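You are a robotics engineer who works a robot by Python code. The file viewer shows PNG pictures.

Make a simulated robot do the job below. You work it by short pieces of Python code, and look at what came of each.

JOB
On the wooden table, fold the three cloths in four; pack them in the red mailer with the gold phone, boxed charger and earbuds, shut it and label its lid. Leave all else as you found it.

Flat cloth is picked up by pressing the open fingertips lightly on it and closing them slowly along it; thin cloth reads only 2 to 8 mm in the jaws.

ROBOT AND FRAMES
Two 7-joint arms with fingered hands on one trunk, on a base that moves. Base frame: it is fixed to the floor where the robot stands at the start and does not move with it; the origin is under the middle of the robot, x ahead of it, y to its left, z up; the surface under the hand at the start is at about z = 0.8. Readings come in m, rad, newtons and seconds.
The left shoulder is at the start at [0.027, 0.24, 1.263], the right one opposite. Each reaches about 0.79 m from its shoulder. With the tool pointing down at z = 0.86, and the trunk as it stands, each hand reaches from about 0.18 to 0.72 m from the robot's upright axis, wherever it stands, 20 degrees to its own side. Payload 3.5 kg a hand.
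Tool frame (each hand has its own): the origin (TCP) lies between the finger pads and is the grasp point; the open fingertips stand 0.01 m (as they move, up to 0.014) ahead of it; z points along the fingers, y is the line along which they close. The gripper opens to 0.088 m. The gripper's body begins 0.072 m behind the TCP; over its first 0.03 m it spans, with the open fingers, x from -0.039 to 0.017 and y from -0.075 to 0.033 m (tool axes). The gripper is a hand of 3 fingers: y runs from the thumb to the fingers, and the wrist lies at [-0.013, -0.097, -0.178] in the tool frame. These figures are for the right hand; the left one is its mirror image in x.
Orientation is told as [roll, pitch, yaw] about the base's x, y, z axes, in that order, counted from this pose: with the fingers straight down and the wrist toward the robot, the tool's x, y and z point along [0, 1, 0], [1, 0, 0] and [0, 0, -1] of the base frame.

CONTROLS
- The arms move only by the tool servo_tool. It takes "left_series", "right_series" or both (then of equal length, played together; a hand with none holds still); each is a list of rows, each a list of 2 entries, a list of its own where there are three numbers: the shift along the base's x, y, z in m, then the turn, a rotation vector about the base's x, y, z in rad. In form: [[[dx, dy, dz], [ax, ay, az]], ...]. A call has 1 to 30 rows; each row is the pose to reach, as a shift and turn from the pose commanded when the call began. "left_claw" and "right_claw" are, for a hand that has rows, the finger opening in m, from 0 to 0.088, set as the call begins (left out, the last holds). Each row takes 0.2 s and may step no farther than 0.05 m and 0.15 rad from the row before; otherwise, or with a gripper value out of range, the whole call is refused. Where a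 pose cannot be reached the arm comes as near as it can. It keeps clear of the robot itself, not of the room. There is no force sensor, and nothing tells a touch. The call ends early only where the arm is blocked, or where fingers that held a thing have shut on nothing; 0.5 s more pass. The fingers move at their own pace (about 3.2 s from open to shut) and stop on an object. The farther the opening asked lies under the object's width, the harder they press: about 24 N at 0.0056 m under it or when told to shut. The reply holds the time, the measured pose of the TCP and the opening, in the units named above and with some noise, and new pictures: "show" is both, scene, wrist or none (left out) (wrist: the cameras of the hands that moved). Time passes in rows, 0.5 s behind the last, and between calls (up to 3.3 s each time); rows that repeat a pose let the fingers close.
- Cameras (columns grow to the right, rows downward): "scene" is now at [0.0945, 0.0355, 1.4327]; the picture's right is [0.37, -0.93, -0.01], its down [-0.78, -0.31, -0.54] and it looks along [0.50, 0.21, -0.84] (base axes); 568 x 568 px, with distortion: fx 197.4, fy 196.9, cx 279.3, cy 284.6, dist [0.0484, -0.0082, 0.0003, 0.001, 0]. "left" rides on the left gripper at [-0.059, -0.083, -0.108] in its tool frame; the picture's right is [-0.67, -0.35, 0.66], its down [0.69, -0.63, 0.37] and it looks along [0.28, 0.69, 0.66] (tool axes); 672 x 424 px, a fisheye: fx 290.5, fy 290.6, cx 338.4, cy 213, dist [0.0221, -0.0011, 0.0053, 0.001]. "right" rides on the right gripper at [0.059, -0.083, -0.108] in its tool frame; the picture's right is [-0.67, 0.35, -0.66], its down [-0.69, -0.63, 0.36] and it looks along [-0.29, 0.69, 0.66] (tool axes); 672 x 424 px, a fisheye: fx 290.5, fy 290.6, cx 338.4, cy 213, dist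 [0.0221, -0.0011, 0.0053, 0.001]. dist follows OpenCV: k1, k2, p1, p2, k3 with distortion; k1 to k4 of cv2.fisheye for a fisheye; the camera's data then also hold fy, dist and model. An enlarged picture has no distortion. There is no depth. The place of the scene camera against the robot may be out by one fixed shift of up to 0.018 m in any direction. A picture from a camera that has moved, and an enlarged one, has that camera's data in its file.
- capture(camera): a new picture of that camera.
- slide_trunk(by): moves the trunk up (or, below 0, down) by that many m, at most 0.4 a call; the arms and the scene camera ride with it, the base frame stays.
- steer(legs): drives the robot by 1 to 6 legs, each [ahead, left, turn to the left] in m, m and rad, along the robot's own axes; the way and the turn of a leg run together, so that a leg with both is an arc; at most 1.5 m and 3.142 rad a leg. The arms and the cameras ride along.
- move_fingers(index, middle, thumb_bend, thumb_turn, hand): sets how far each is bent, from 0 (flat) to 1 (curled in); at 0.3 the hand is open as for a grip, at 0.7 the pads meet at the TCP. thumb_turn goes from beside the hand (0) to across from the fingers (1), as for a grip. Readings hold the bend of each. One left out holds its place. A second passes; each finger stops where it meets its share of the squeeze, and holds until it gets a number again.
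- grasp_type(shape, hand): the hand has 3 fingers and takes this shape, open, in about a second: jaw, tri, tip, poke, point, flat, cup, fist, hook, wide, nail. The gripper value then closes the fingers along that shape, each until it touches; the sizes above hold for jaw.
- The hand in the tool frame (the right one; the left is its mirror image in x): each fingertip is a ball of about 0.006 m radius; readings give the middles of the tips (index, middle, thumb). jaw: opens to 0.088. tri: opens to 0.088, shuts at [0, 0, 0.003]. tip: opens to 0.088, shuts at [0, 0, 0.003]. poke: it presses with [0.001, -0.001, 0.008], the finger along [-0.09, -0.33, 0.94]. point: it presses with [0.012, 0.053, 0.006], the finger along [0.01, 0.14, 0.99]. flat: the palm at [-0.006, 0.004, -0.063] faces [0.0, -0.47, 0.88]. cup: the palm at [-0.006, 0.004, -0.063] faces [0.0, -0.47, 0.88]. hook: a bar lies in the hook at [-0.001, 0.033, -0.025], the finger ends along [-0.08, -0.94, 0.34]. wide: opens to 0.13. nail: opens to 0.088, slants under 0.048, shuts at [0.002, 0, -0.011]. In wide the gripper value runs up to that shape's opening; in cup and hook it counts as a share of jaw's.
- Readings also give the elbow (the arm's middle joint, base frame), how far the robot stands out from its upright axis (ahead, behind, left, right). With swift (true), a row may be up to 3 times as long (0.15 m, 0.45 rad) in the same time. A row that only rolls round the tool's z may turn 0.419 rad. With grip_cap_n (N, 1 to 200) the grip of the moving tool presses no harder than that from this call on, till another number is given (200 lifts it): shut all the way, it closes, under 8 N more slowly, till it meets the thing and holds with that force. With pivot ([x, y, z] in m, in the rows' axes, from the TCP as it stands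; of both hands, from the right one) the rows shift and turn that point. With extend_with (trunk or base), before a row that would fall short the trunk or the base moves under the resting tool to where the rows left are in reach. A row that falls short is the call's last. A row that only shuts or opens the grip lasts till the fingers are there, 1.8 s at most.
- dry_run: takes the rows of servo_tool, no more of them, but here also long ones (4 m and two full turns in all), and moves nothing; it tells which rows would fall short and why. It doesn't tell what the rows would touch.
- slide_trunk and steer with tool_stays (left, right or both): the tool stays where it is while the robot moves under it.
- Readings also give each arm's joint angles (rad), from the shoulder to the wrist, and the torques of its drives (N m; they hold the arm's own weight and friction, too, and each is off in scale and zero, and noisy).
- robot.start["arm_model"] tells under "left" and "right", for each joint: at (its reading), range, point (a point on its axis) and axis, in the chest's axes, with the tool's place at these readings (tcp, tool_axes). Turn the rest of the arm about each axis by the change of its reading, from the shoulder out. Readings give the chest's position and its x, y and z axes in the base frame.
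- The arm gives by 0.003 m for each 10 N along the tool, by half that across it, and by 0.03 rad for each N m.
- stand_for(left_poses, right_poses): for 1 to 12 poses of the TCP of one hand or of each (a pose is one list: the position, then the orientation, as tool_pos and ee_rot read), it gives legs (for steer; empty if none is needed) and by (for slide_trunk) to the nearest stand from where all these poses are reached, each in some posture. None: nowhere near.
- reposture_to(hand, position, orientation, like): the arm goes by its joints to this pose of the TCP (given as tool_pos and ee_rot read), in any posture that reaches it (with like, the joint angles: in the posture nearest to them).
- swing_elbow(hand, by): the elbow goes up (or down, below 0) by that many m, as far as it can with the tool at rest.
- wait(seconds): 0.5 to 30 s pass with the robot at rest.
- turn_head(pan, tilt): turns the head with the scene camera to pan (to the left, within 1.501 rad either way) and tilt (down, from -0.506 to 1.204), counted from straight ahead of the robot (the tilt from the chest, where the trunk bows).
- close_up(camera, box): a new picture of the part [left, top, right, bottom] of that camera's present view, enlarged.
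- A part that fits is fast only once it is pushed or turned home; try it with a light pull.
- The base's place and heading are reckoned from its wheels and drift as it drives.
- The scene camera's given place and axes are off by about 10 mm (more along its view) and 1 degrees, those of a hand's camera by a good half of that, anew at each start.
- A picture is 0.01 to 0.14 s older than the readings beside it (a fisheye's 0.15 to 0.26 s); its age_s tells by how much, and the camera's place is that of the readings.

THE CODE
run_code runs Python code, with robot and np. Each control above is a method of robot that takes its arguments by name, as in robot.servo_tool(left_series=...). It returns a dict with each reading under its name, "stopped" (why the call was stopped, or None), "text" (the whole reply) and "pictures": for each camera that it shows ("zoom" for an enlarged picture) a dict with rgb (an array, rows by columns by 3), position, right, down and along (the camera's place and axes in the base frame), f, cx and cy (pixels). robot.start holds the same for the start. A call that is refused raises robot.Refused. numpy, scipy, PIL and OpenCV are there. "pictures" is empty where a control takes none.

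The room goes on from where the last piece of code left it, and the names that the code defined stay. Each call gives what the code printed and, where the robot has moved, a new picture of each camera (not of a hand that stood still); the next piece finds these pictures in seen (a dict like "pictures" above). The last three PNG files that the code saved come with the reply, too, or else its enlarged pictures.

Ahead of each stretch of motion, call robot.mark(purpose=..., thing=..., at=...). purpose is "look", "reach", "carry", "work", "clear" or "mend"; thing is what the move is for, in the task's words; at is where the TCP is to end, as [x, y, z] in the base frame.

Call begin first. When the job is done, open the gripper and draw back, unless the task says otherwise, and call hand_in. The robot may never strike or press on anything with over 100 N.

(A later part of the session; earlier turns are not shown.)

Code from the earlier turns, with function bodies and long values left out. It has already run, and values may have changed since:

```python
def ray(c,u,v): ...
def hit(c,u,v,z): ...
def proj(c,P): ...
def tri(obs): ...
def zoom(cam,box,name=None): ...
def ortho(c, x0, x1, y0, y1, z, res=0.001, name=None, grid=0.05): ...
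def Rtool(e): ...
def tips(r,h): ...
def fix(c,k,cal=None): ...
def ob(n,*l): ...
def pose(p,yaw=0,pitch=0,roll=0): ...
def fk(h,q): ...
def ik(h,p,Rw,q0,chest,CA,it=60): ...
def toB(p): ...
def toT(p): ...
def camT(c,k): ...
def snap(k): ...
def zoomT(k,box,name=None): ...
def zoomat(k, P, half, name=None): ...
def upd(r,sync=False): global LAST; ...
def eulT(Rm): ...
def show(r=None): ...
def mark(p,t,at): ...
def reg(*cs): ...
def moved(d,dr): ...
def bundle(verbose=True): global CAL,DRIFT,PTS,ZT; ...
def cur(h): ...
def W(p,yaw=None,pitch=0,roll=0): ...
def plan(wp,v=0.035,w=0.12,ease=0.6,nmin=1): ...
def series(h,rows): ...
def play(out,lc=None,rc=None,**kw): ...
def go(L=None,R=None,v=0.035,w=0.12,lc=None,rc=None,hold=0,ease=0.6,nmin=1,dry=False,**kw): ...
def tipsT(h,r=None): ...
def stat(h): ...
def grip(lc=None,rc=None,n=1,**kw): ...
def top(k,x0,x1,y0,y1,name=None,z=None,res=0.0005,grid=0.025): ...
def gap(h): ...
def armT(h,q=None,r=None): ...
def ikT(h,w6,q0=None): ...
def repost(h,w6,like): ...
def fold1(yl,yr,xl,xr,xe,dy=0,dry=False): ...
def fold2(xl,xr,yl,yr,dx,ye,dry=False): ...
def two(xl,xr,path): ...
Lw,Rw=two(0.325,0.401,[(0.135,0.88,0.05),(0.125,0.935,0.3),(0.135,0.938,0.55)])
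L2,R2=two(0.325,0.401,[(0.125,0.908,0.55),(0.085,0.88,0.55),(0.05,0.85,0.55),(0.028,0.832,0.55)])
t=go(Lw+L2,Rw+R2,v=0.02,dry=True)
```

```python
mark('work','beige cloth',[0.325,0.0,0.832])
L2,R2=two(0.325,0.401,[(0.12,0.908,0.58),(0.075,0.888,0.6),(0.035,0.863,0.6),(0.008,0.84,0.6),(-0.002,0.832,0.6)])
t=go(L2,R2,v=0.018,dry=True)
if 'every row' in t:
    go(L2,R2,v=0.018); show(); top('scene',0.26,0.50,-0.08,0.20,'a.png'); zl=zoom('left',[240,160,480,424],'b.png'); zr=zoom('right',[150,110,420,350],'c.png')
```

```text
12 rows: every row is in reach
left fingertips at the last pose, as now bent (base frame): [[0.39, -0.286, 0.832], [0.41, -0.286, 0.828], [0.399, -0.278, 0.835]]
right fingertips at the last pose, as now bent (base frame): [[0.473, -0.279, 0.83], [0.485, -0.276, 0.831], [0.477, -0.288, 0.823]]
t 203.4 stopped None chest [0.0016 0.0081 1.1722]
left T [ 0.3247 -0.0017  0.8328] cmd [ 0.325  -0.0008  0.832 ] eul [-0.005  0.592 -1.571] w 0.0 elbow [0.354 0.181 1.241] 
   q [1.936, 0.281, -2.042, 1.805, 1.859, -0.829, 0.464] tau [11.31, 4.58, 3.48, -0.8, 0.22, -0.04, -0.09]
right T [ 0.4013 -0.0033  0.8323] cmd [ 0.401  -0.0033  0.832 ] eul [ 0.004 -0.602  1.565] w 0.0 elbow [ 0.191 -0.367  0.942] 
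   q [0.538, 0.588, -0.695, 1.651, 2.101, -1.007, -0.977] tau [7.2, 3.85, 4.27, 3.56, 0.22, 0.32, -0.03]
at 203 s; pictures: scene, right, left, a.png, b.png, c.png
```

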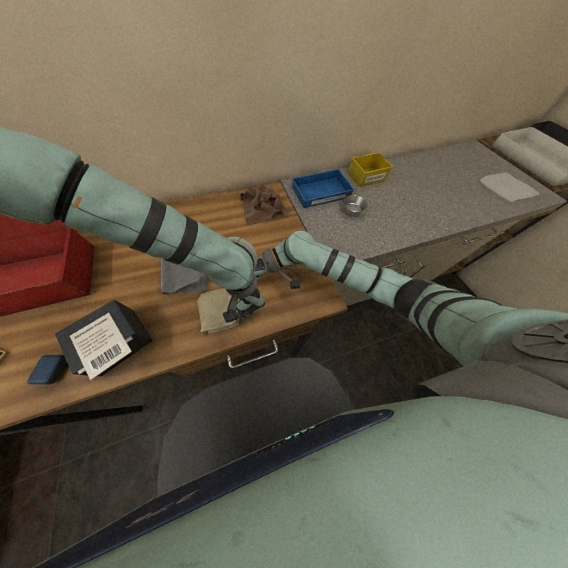

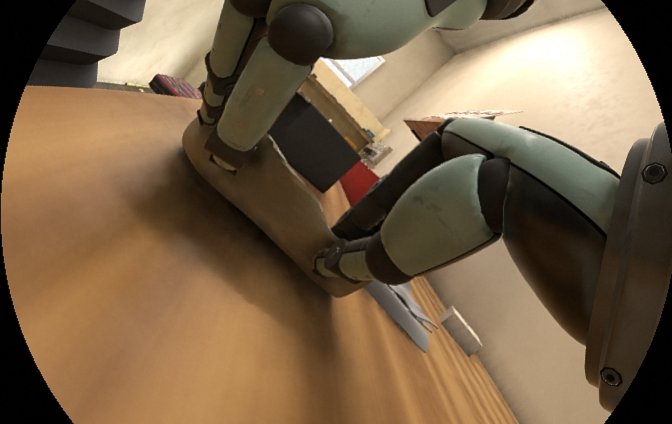

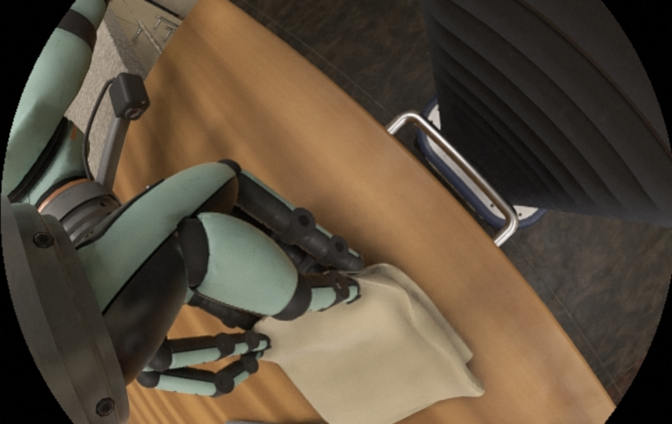

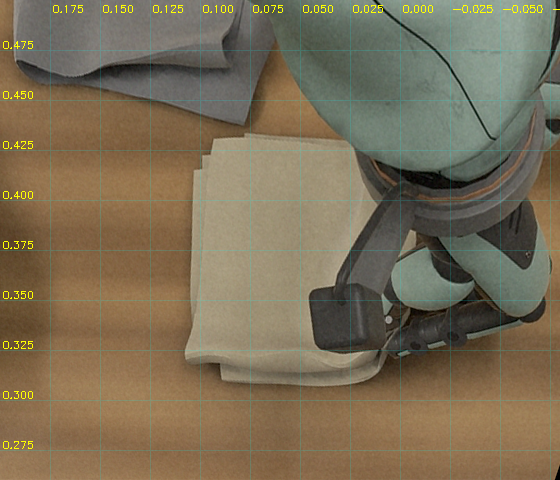

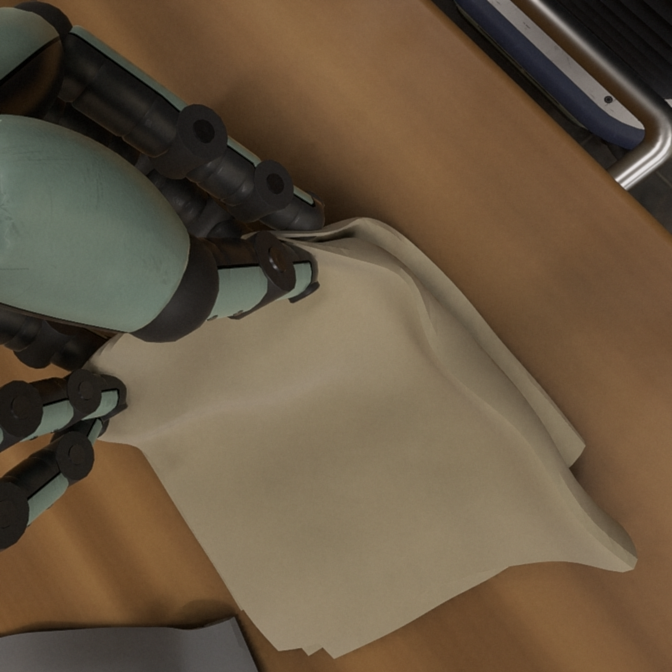

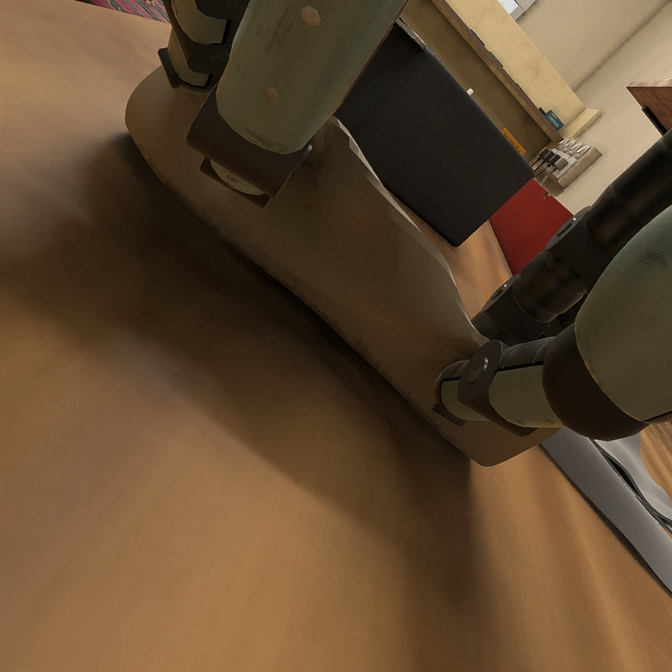

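```python
mark('clear','beige cloth',[0.325,-0.03,0.89])
L2,R2=two(0.325,0.401,[(-0.004,0.836,0.6)]); go(L2,R2,lc=0.028,rc=0.028,nmin=4)
L2,R2=two(0.325,0.401,[(-0.02,0.852,0.55),(-0.03,0.885,0.4)])
mark('reach','brown cloth',[0.66,-0.11,0.86])
Lw=L2+[W([0.35,0.06,0.92],-1.2,pitch=0.15),W([0.42,0.13,0.93],-0.6,pitch=0)]
Rw=R2+[W([0.51,-0.10,0.90],0.9,pitch=-0.3),W([0.635,-0.115,0.875],0.3,pitch=-0.25)]
t=go(Lw,Rw,v=0.035,dry=True)
if 'every row' in t:
    go(L2,R2,v=0.03); go(Lw[2:],Rw[2:],v=0.035,rc=0.0); show()
    top('scene',0.26,0.62,-0.08,0.22,'a.png'); top('right',0.6,0.88,-0.30,-0.04,'b.png',res=0.0004); zl=zoomat('left',[0.365,0.04,0.81],0.075,'c.png')
```

```text
18 rows: every row is in reach
left fingertips at the last pose, as now bent (base frame): [[0.496, -0.162, 0.928], [0.503, -0.149, 0.927], [0.462, -0.137, 0.928]]
right fingertips at the last pose, as now bent (base frame): [[0.736, -0.357, 0.877], [0.741, -0.37, 0.877], [0.701, -0.377, 0.868]]
t 210.3 stopped None chest [0.0022 0.0092 1.1718]
left T [0.4193 0.1289 0.9304] cmd [0.42 0.13 0.93] eul [-0.002 -0.005 -0.601] w 0.0276 elbow [0.282 0.439 1.248] 
   q [1.71, 1.182, -1.838, 2.29, 0.962, -0.874, 1.539] tau [9.63, 3.18, 4.44, 0.11, -0.22, -0.08, -0.05]
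right T [ 0.6351 -0.1156  0.875 ] cmd [ 0.635 -0.115  0.875] eul [-0.004 -0.25   0.305] w 0.0 elbow [ 0.274 -0.338  0.999] 
   q [0.867, 0.557, -0.651, 1.445, 0.764, -1.075, 0.808] tau [9.19, 4.4, 4.85, 2.92, -0.12, 0.29, -0.07]
at 211 s; pictures: scene, right, left, a.png, b.png, c.png
```

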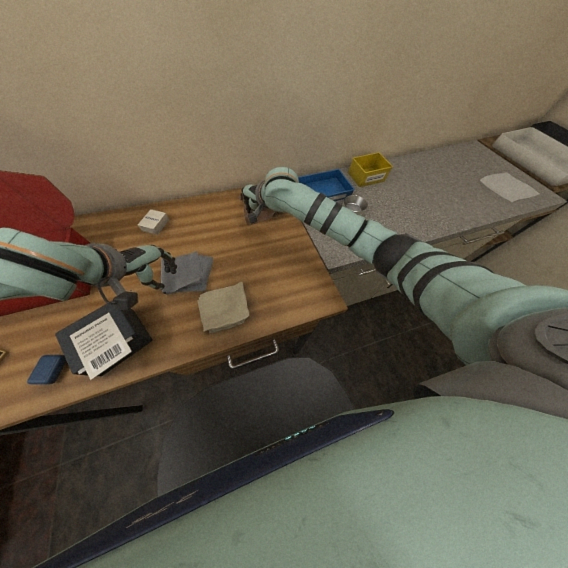

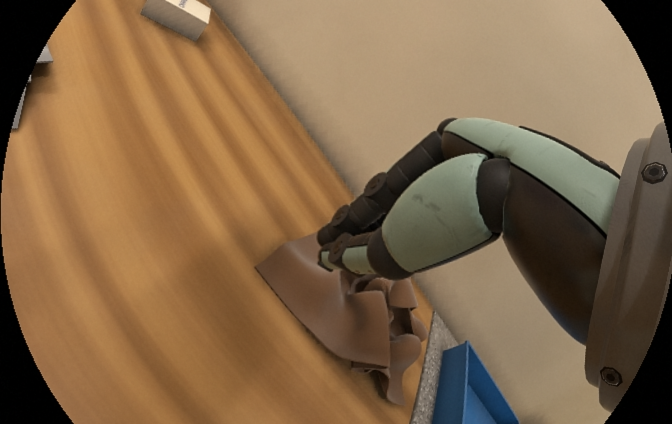

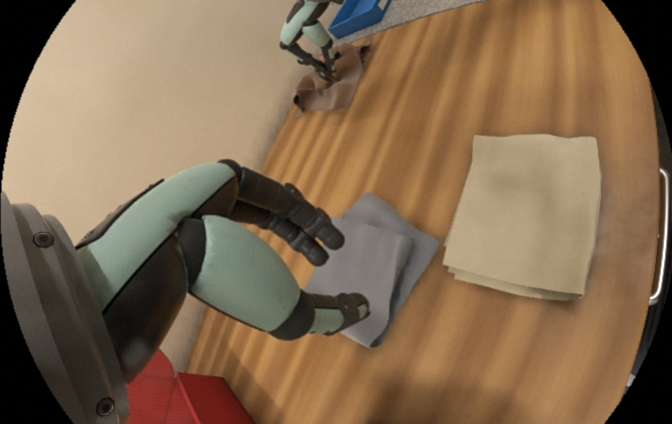

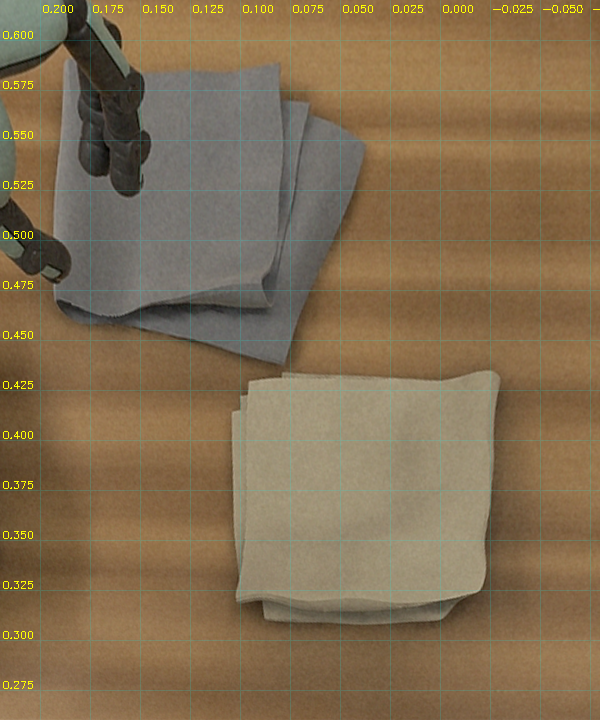

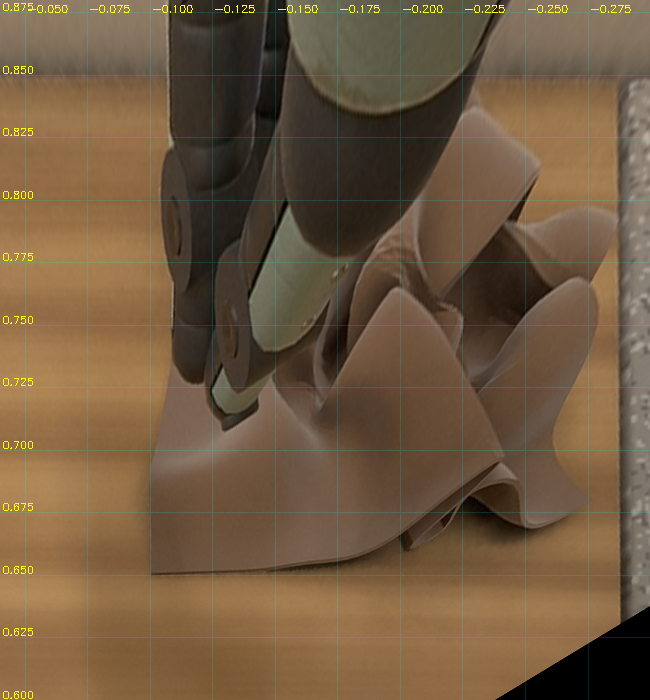

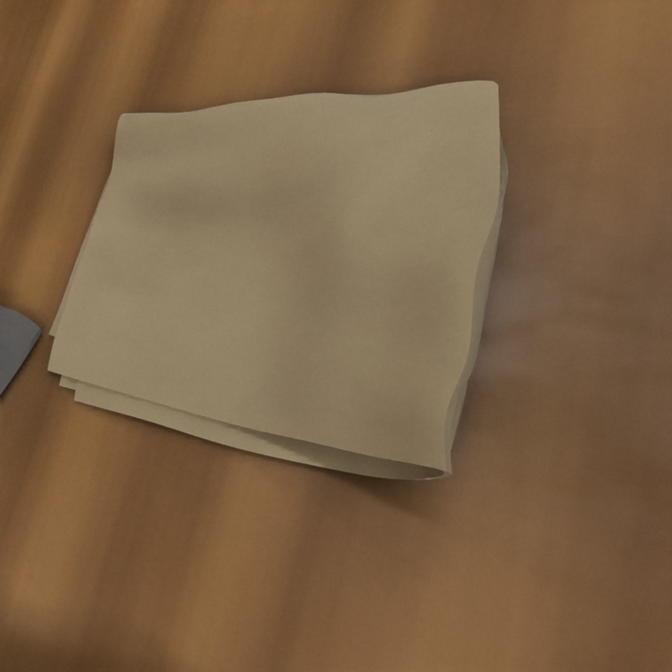

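```python
mark('reach','brown cloth',[0.663,-0.111,0.8085])
Rw=[W([0.663,-0.111,0.835],0.1,pitch=-0.22),W([0.663,-0.111,0.8085],0.05,pitch=-0.2)]
t=go(R=Rw,v=[0.02,0.01],dry=True)
if 'every row' in t:
    go(R=Rw,v=[0.02,0.01]); stat('right'); z=zoom('right',[270,190,420,330],'c.png')
    mark('work','brown cloth',[0.565,-0.035,0.8085])
    go(R=[W([0.565,-0.035,0.8085],0.05,pitch=-0.2)],v=0.016); stat('right')
    top('right',0.5,0.88,-0.31,0.03,'a.png',res=0.0006); top('left',0.5,0.88,-0.31,0.03,'b.png',res=0.0006)
```

```text
6 rows: every row is in reach
right fingertips at the last pose, as now bent (base frame): [[0.747, -0.358, 0.806], [0.75, -0.371, 0.806], [0.741, -0.365, 0.805]]
z cmd 0.8085 meas 0.8111 w 0.0 tips [[0.0054, -0.0021, 0.0025], [-0.0094, 0.0, 0.0031], [-0.0024, -0.004, 0.0011]] tau [8.25, 2.78, 2.69, 1.51, -0.09, 0.01, -0.2] eul [ 0.002 -0.206  0.049]
z cmd 0.8085 meas 0.8110 w 0.0 tips [[0.0068, -0.004, 0.001], [-0.0085, -0.0003, 0.0032], [-0.0004, -0.0013, 0.0013]] tau [6.54, -0.1, 2.43, 3.03, 0.19, 0.04, -0.02] eul [ 0.    -0.201  0.047]
at 215 s; pictures: scene, right, c.png, a.png, b.png
```

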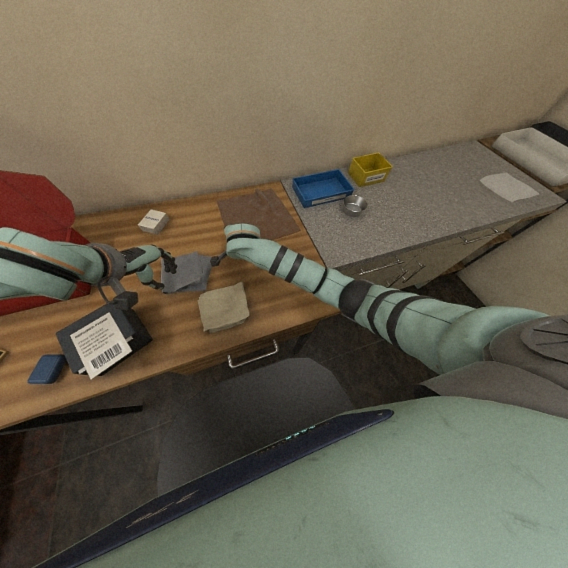

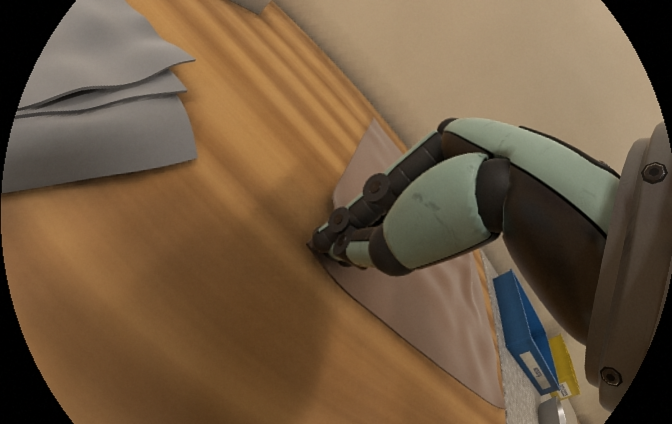

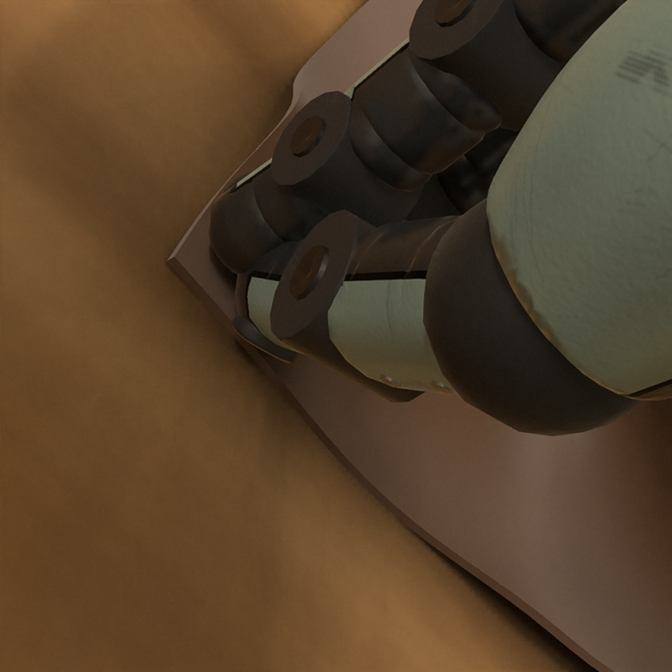

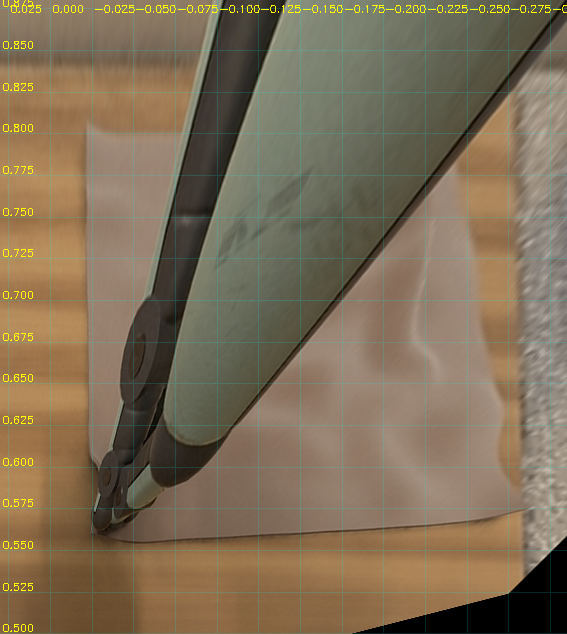

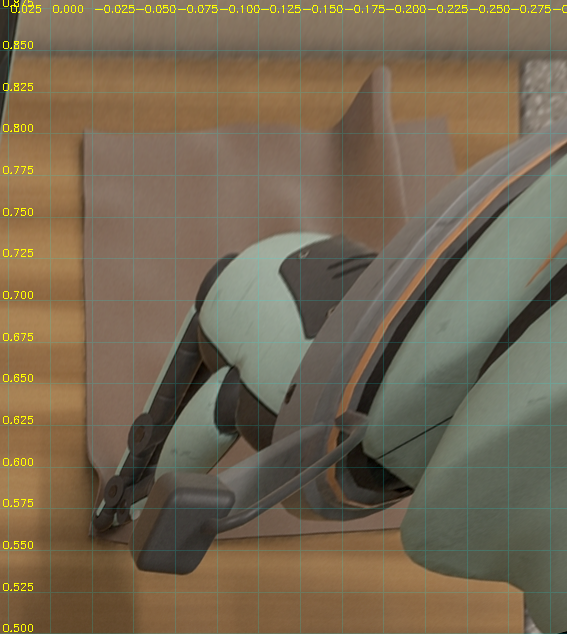

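```python
mark('carry','brown cloth',[0.475,-0.148,0.8085])
go(R=[W([0.566,-0.04,0.828],0.05,pitch=-0.2),W([0.58,-0.12,0.838],0.05,pitch=-0.2),W([0.583,-0.148,0.824],0.03,pitch=-0.2),W([0.583,-0.148,0.8085],0.03,pitch=-0.2)],v=[0.02,0.03,0.02,0.01])
go(R=[W([0.472,-0.146,0.8085],0.03,pitch=-0.2)],v=0.018); stat('right')
mark('reach','brown cloth',[0.57,-0.24,0.86])
go(R=[W([0.474,-0.15,0.835],0.03,pitch=-0.18),W([0.52,-0.22,0.87],0.03,pitch=-0.08),W([0.565,-0.245,0.865],0.03,pitch=0)],v=0.02,rc=None)
top('scene',0.41,0.73,-0.31,0.03,'a.png'); top('left',0.41,0.73,-0.31,0.03,'b.png'); top('right',0.41,0.73,-0.31,0.03,'c.png')
```

```text
z cmd 0.8085 meas 0.8112 w 0.0 tips [[0.0034, -0.0032, 0.001], [-0.0099, 0.0037, 0.0041], [-0.0044, 0.0006, 0.0001]] tau [2.99, 2.22, 1.48, 2.05, 0.49, -0.14, -0.03] eul [-0.002 -0.202  0.029]
at 222 s; pictures: scene, right, a.png, b.png, c.png
```

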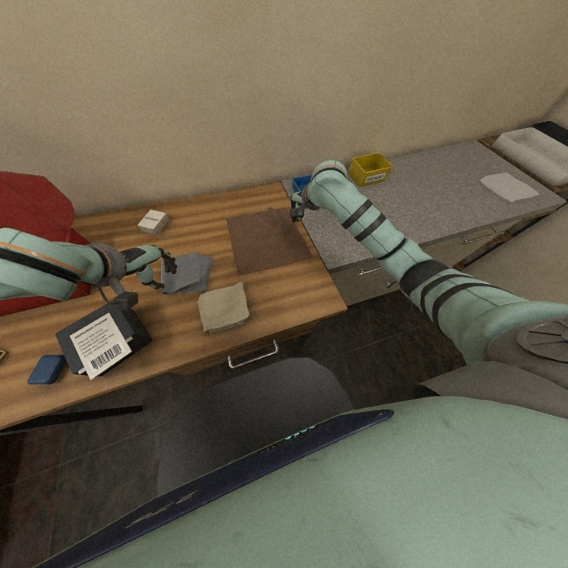

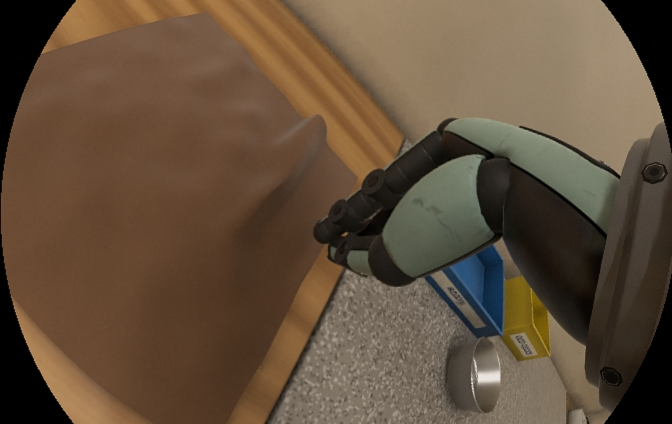

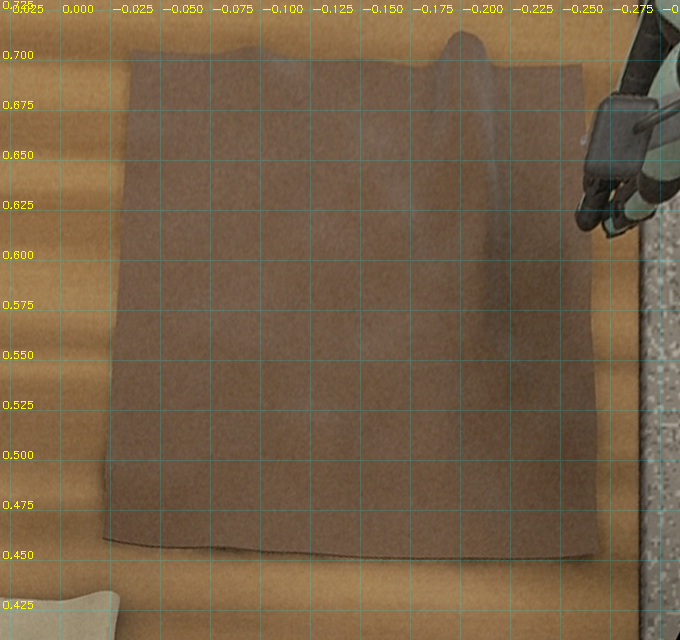

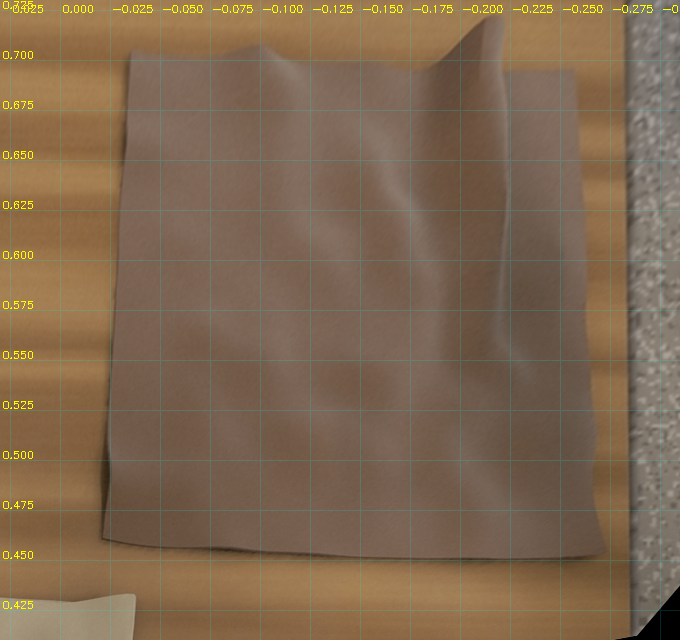

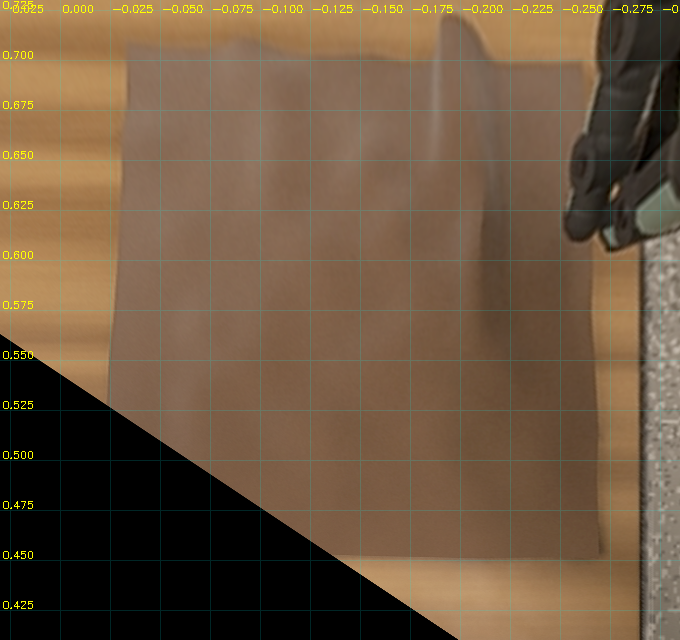

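```python
tgt=W([0.578,-0.05,0.90],-0.05)
q,e=ikT('left',tgt,[1.1,0.25,-1.0,1.2,0.85,-1.4,1.4]); print(q,e,armT('left',q)[3])
mark('reach','brown cloth',[0.58,-0.053,0.807])
repost('left',tgt,q)
Lw=[W([0.580,-0.053,0.832],-0.035,pitch=0.018),W([0.580,-0.053,0.807],-0.035,pitch=0.018)];Rw=[W([0.5735,-0.243,0.832],-0.035,pitch=0.014),W([0.5735,-0.243,0.807],-0.035,pitch=0.014)]
t=go(Lw,Rw,v=[0.012,0.008],dry=True)
if 'every row' in t:
    go(Lw,Rw,v=[0.012,0.008],lc=0.046,rc=0.046); stat('left'); stat('right')
    mark('work','brown cloth',[0.58,-0.053,0.807])
    grip(lc=0.0,rc=0.0,n=2,grip_cap_n=12); stat('left'); stat('right'); print(gap('left'),gap('right'))
    top('scene',0.43,0.73,-0.31,0.03,'a.png'); top('left',0.43,0.73,-0.31,0.03,'b.png'); top('right',0.43,0.73,-0.31,0.03,'c.png')
```

```text
[ 1.2268  0.1828 -0.9189  1.226   0.9355 -1.6754  1.5707] 6.16778633489988e-05 [0.3327 0.2117 1.0504]
11 rows: every row is in reach
left fingertips at the last pose, as now bent (base frame): [[0.679, -0.317, 0.804], [0.678, -0.303, 0.803], [0.637, -0.314, 0.804]]
right fingertips at the last pose, as now bent (base frame): [[0.67, -0.497, 0.804], [0.674, -0.513, 0.803], [0.668, -0.506, 0.807]]
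z cmd 0.8070 meas 0.8112 w 0.0444 tips [[-0.0052, 0.0294, 0.0037], [0.0088, 0.029, 0.0029], [0.0003, -0.029, 0.0028]] tau [8.23, 1.42, 1.07, 1.24, 0.78, -0.14, -0.1] eul [ 0.002  0.01  -0.035]
z cmd 0.8070 meas 0.8113 w 0.0464 tips [[0.0052, 0.0289, 0.0032], [-0.0086, 0.0288, 0.0031], [0.0002, -0.0307, 0.0017]] tau [5.46, 3.5, 1.83, 1.37, 0.29, -0.1, -0.14] eul [ 0.002  0.007 -0.039]
z cmd 0.8070 meas 0.8116 w 0.0 tips [[-0.0005, 0.0035, 0.0048], [0.0091, 0.004, 0.0037], [0.0007, -0.0073, 0.0042]] tau [9.11, 1.05, 1.28, 0.63, 0.42, -0.21, -0.2] eul [ 0.     0.019 -0.035]
z cmd 0.8070 meas 0.8122 w 0.0 tips [[0.0064, 0.0012, 0.0025], [-0.0097, 0.0017, 0.003], [-0.0002, -0.0089, 0.0038]] tau [5.48, 4.94, 2.35, 0.34, -0.2, -0.26, -0.28] eul [ 0.002  0.016 -0.039]
0.0111 0.0104
at 230 s; pictures: scene, right, left, a.png, b.png, c.png
```

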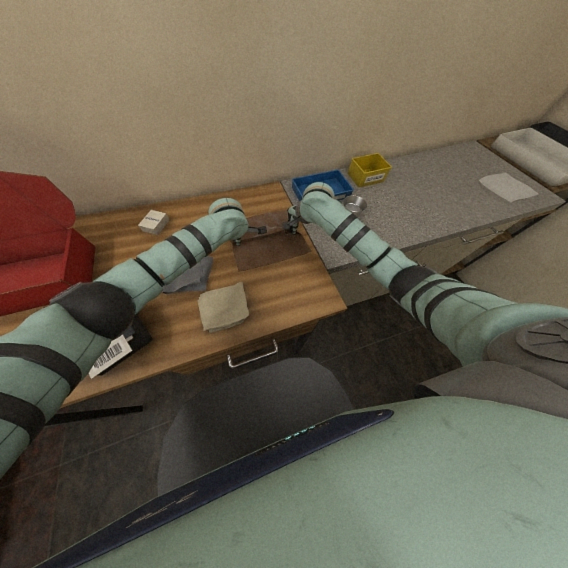

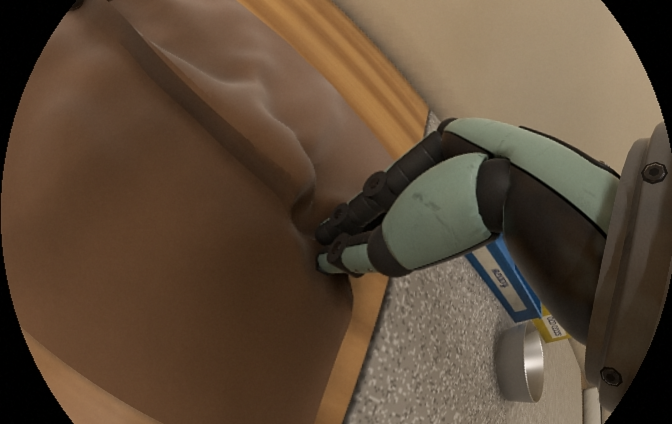

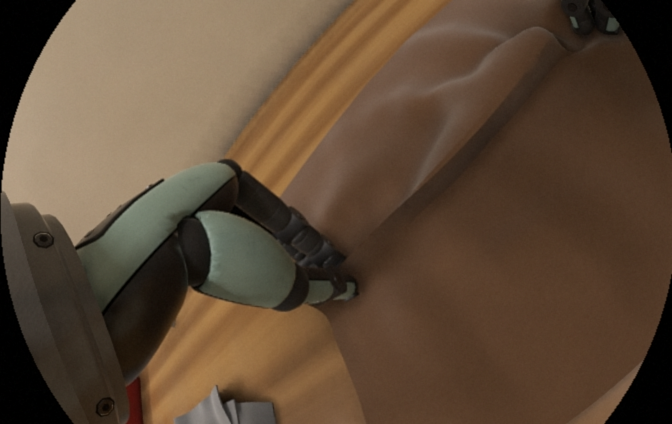

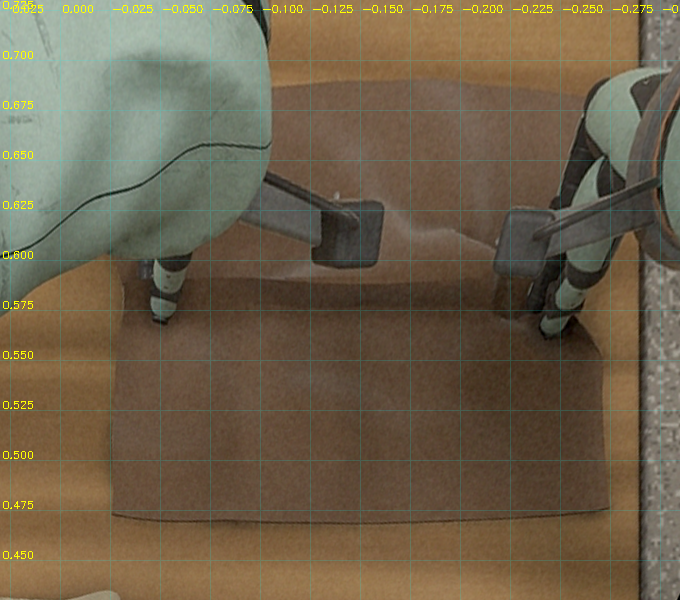

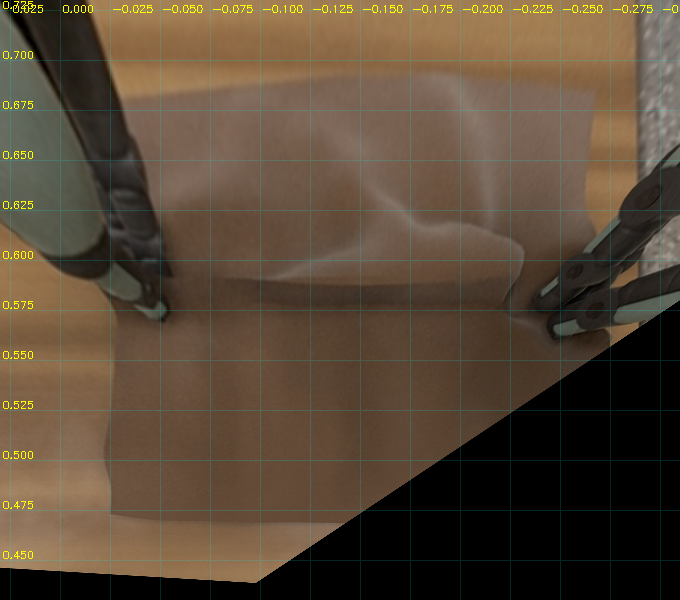

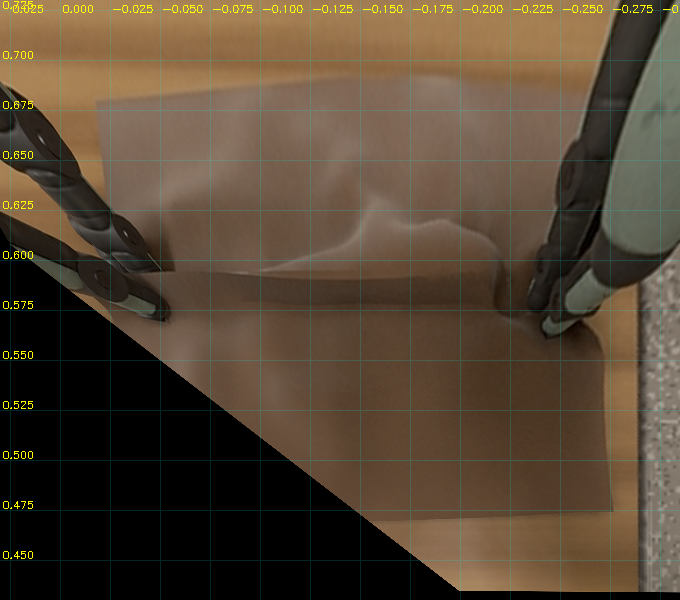

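```python
mark('work','brown cloth',[0.49,-0.025,0.821])
Lw=[W([0.581,-0.047,0.87],-0.03),W([0.595,-0.03,0.93],-0.01,pitch=-0.14),W([0.608,-0.024,0.94],0,pitch=-0.3)]
Rw=[W([0.575,-0.242,0.87],-0.03),W([0.593,-0.226,0.93],-0.01,pitch=-0.14),W([0.608,-0.220,0.94],0,pitch=-0.3)]
dn=[(0.092,0.9,-0.38),(0.048,0.864,-0.42),(0.013,0.834,-0.45),(-0.002,0.821,-0.45)]
L2=[W([0.49+x,-0.024,z_],0,pitch=p) for x,z_,p in dn]; R2=[W([0.49+x,-0.220,z_],0,pitch=p) for x,z_,p in dn]
t=go(Lw+L2,Rw+R2,v=0.02,dry=True)
if 'every row' in t:
    go(Lw,Rw,v=0.022,hold=1); print(gap('left'),gap('right')); z=zoomat('scene',[0.6,-0.12,0.88],0.14,'b.png'); go(L2,R2,v=0.018)
    show(); top('scene',0.42,0.66,-0.29,0.07,'a.png')
```

```text
19 rows: every row is in reach
left fingertips at the last pose, as now bent (base frame): [[0.569, -0.294, 0.819], [0.568, -0.284, 0.819], [0.559, -0.293, 0.814]]
right fingertips at the last pose, as now bent (base frame): [[0.585, -0.481, 0.819], [0.587, -0.498, 0.819], [0.577, -0.49, 0.813]]
0.0111 0.007
t 236.4 stopped None chest [0.0007 0.0081 1.1722]
left T [ 0.4874 -0.0237  0.8212] cmd [ 0.488 -0.024  0.821] eul [-0.002 -0.447 -0.002] w 0.0 elbow [0.263 0.272 0.955] 
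   q [0.846, 0.281, -1.223, 1.67, 0.222, -1.758, 2.032] tau [9.99, -0.06, 3.59, 3.43, -0.41, -0.19, -0.09]
right T [ 0.4879 -0.2196  0.8215] cmd [ 0.488 -0.22   0.821] eul [-0.002 -0.445  0.003] w 0.0 elbow [ 0.082 -0.386  0.912] 
   q [0.155, 0.586, -0.415, 2.018, 0.117, -1.054, 1.101] tau [4.58, 3.77, 3.4, 3.41, -0.13, 0.13, -0.13]
at 236 s; pictures: scene, right, left, b.png, a.png
```

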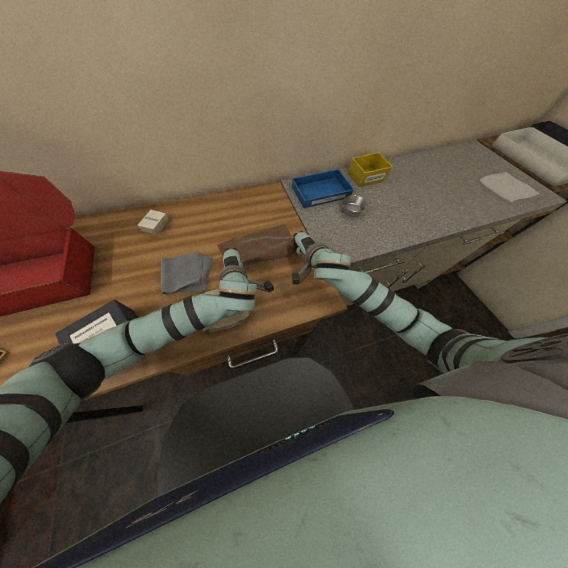

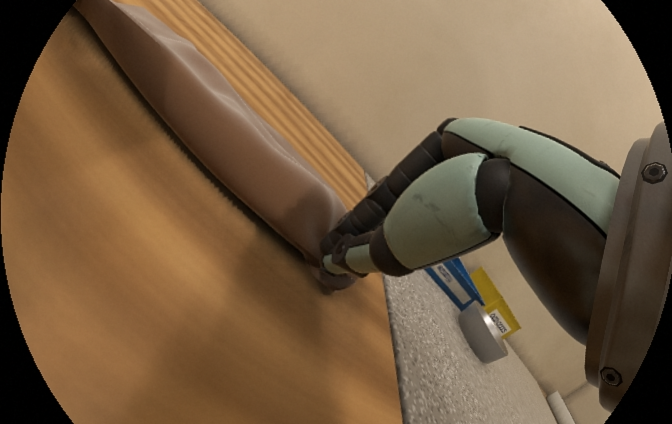

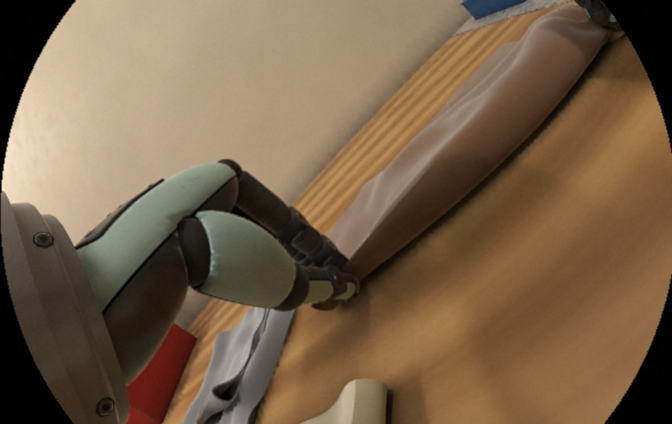

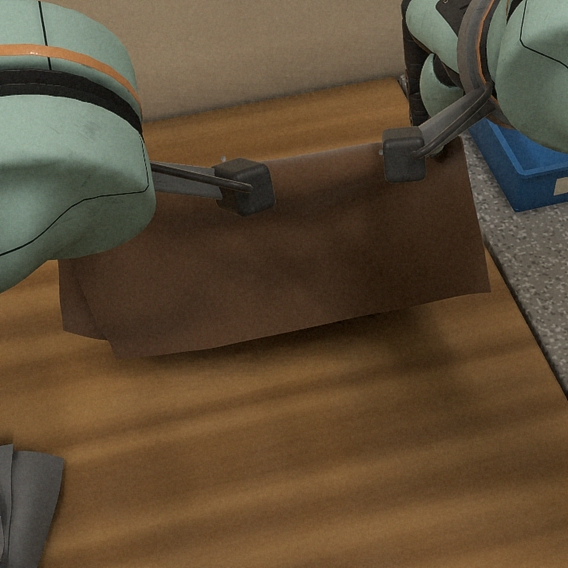

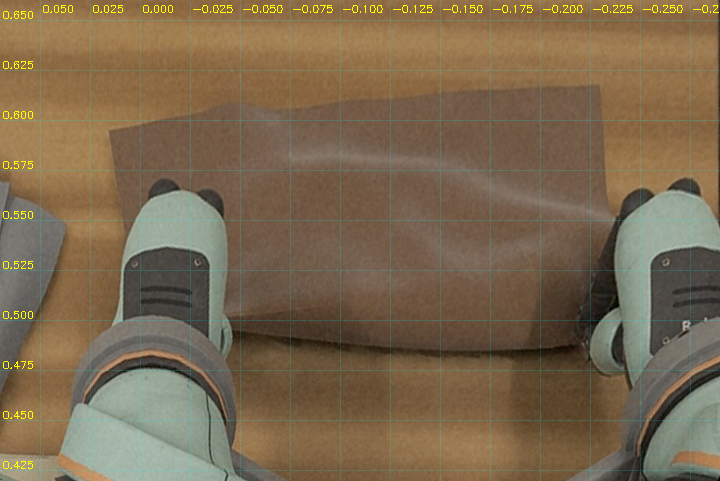

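```python
zr=zoom('right',[250,170,400,320],'c.png')
mark('clear','brown cloth',[0.475,-0.024,0.85])
go([W([0.484,-0.024,0.822],0,pitch=-0.45)],[W([0.484,-0.22,0.822],0,pitch=-0.45)],lc=0.03,rc=0.03,nmin=4)
mark('reach','brown cloth',[0.495,-0.08,0.88])
Lw=[W([0.472,-0.024,0.85],-0.08,pitch=-0.38),W([0.478,-0.01,0.875],-0.8,pitch=-0.15),W([0.49,-0.015,0.88],-1.3,pitch=0)]
Rw=[W([0.472,-0.22,0.85],0.08,pitch=-0.38),W([0.53,-0.225,0.875],0.8,pitch=-0.15),W([0.57,-0.215,0.88],1.3,pitch=0.0)]
t=go(Lw,Rw,v=0.03,dry=True)
if 'every row' in t:
    go(Lw,Rw,v=0.03,rc=0.052,lc=0.052); show()
    top('scene',0.42,0.66,-0.29,0.07,'a.png'); zr=zoomat('right',[0.545,-0.21,0.805],0.075,'b.png')
```

```text
14 rows: every row is in reach
left fingertips at the last pose, as now bent (base frame): [[0.568, -0.305, 0.876], [0.581, -0.3, 0.877], [0.557, -0.263, 0.878]]
right fingertips at the last pose, as now bent (base frame): [[0.663, -0.454, 0.877], [0.677, -0.456, 0.877], [0.661, -0.497, 0.877]]
t 241.6 stopped None chest [0.0028 0.0083 1.1719]
left T [ 0.4899 -0.0149  0.8805] cmd [ 0.49  -0.015  0.88 ] eul [ 0.002  0.    -1.304] w 0.0512 elbow [0.345 0.332 1.129] 
   q [1.396, 0.658, -1.408, 1.559, 1.717, -0.82, 0.061] tau [13.62, 4.77, 5.24, 0.73, 0.08, 0.26, -0.07]
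right T [ 0.5696 -0.2146  0.8803] cmd [ 0.57  -0.215  0.88 ] eul [ 0.004 -0.005  1.305] w 0.0516 elbow [ 0.28  -0.401  1.072] 
   q [1.009, 0.852, -0.764, 1.196, 2.108, -1.4, -0.604] tau [9.4, 7.28, 5.41, 1.63, 0.17, 0.24, -0.05]
at 242 s; pictures: scene, right, left, c.png, a.png, b.png
```

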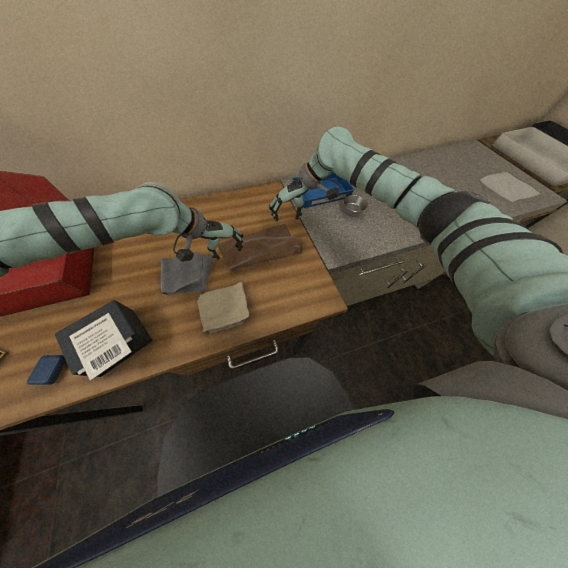

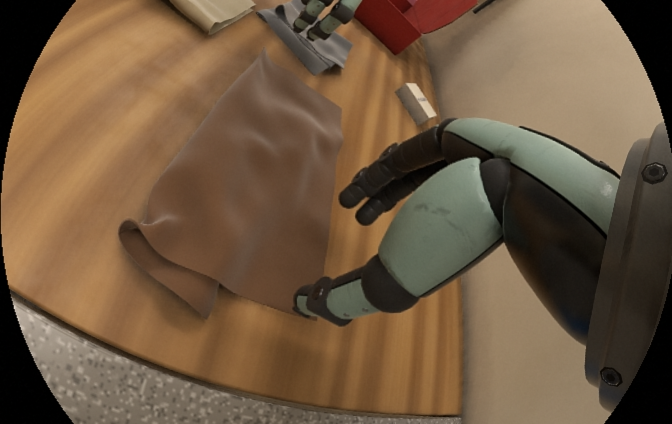

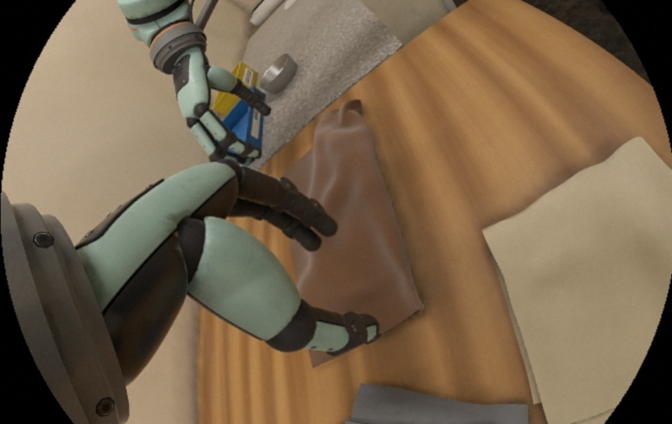

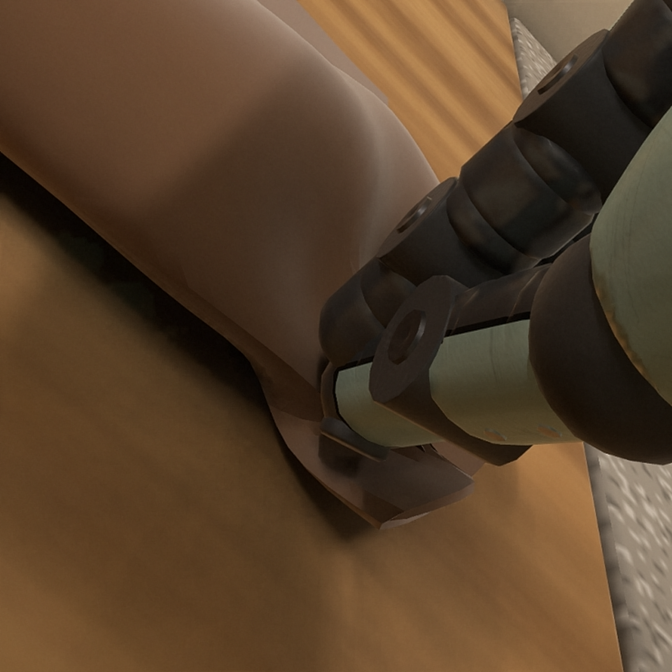

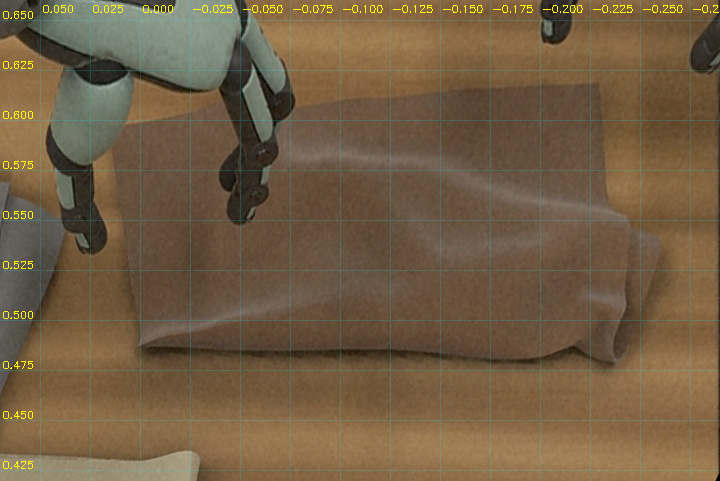

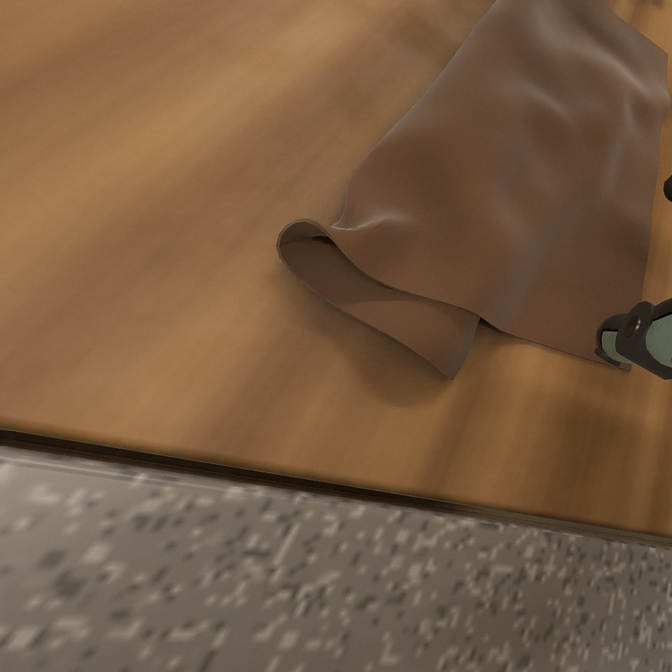

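```python
top('left',0.45,0.66,-0.12,0.07,'a.png',res=0.0003); zl=zoomat('left',[0.57,0.0,0.805],0.04,'b.png'); zr=zoomat('right',[0.57,-0.01,0.805],0.05,'c.png')
```

```text
at 242 s; pictures: a.png, b.png, c.png
```

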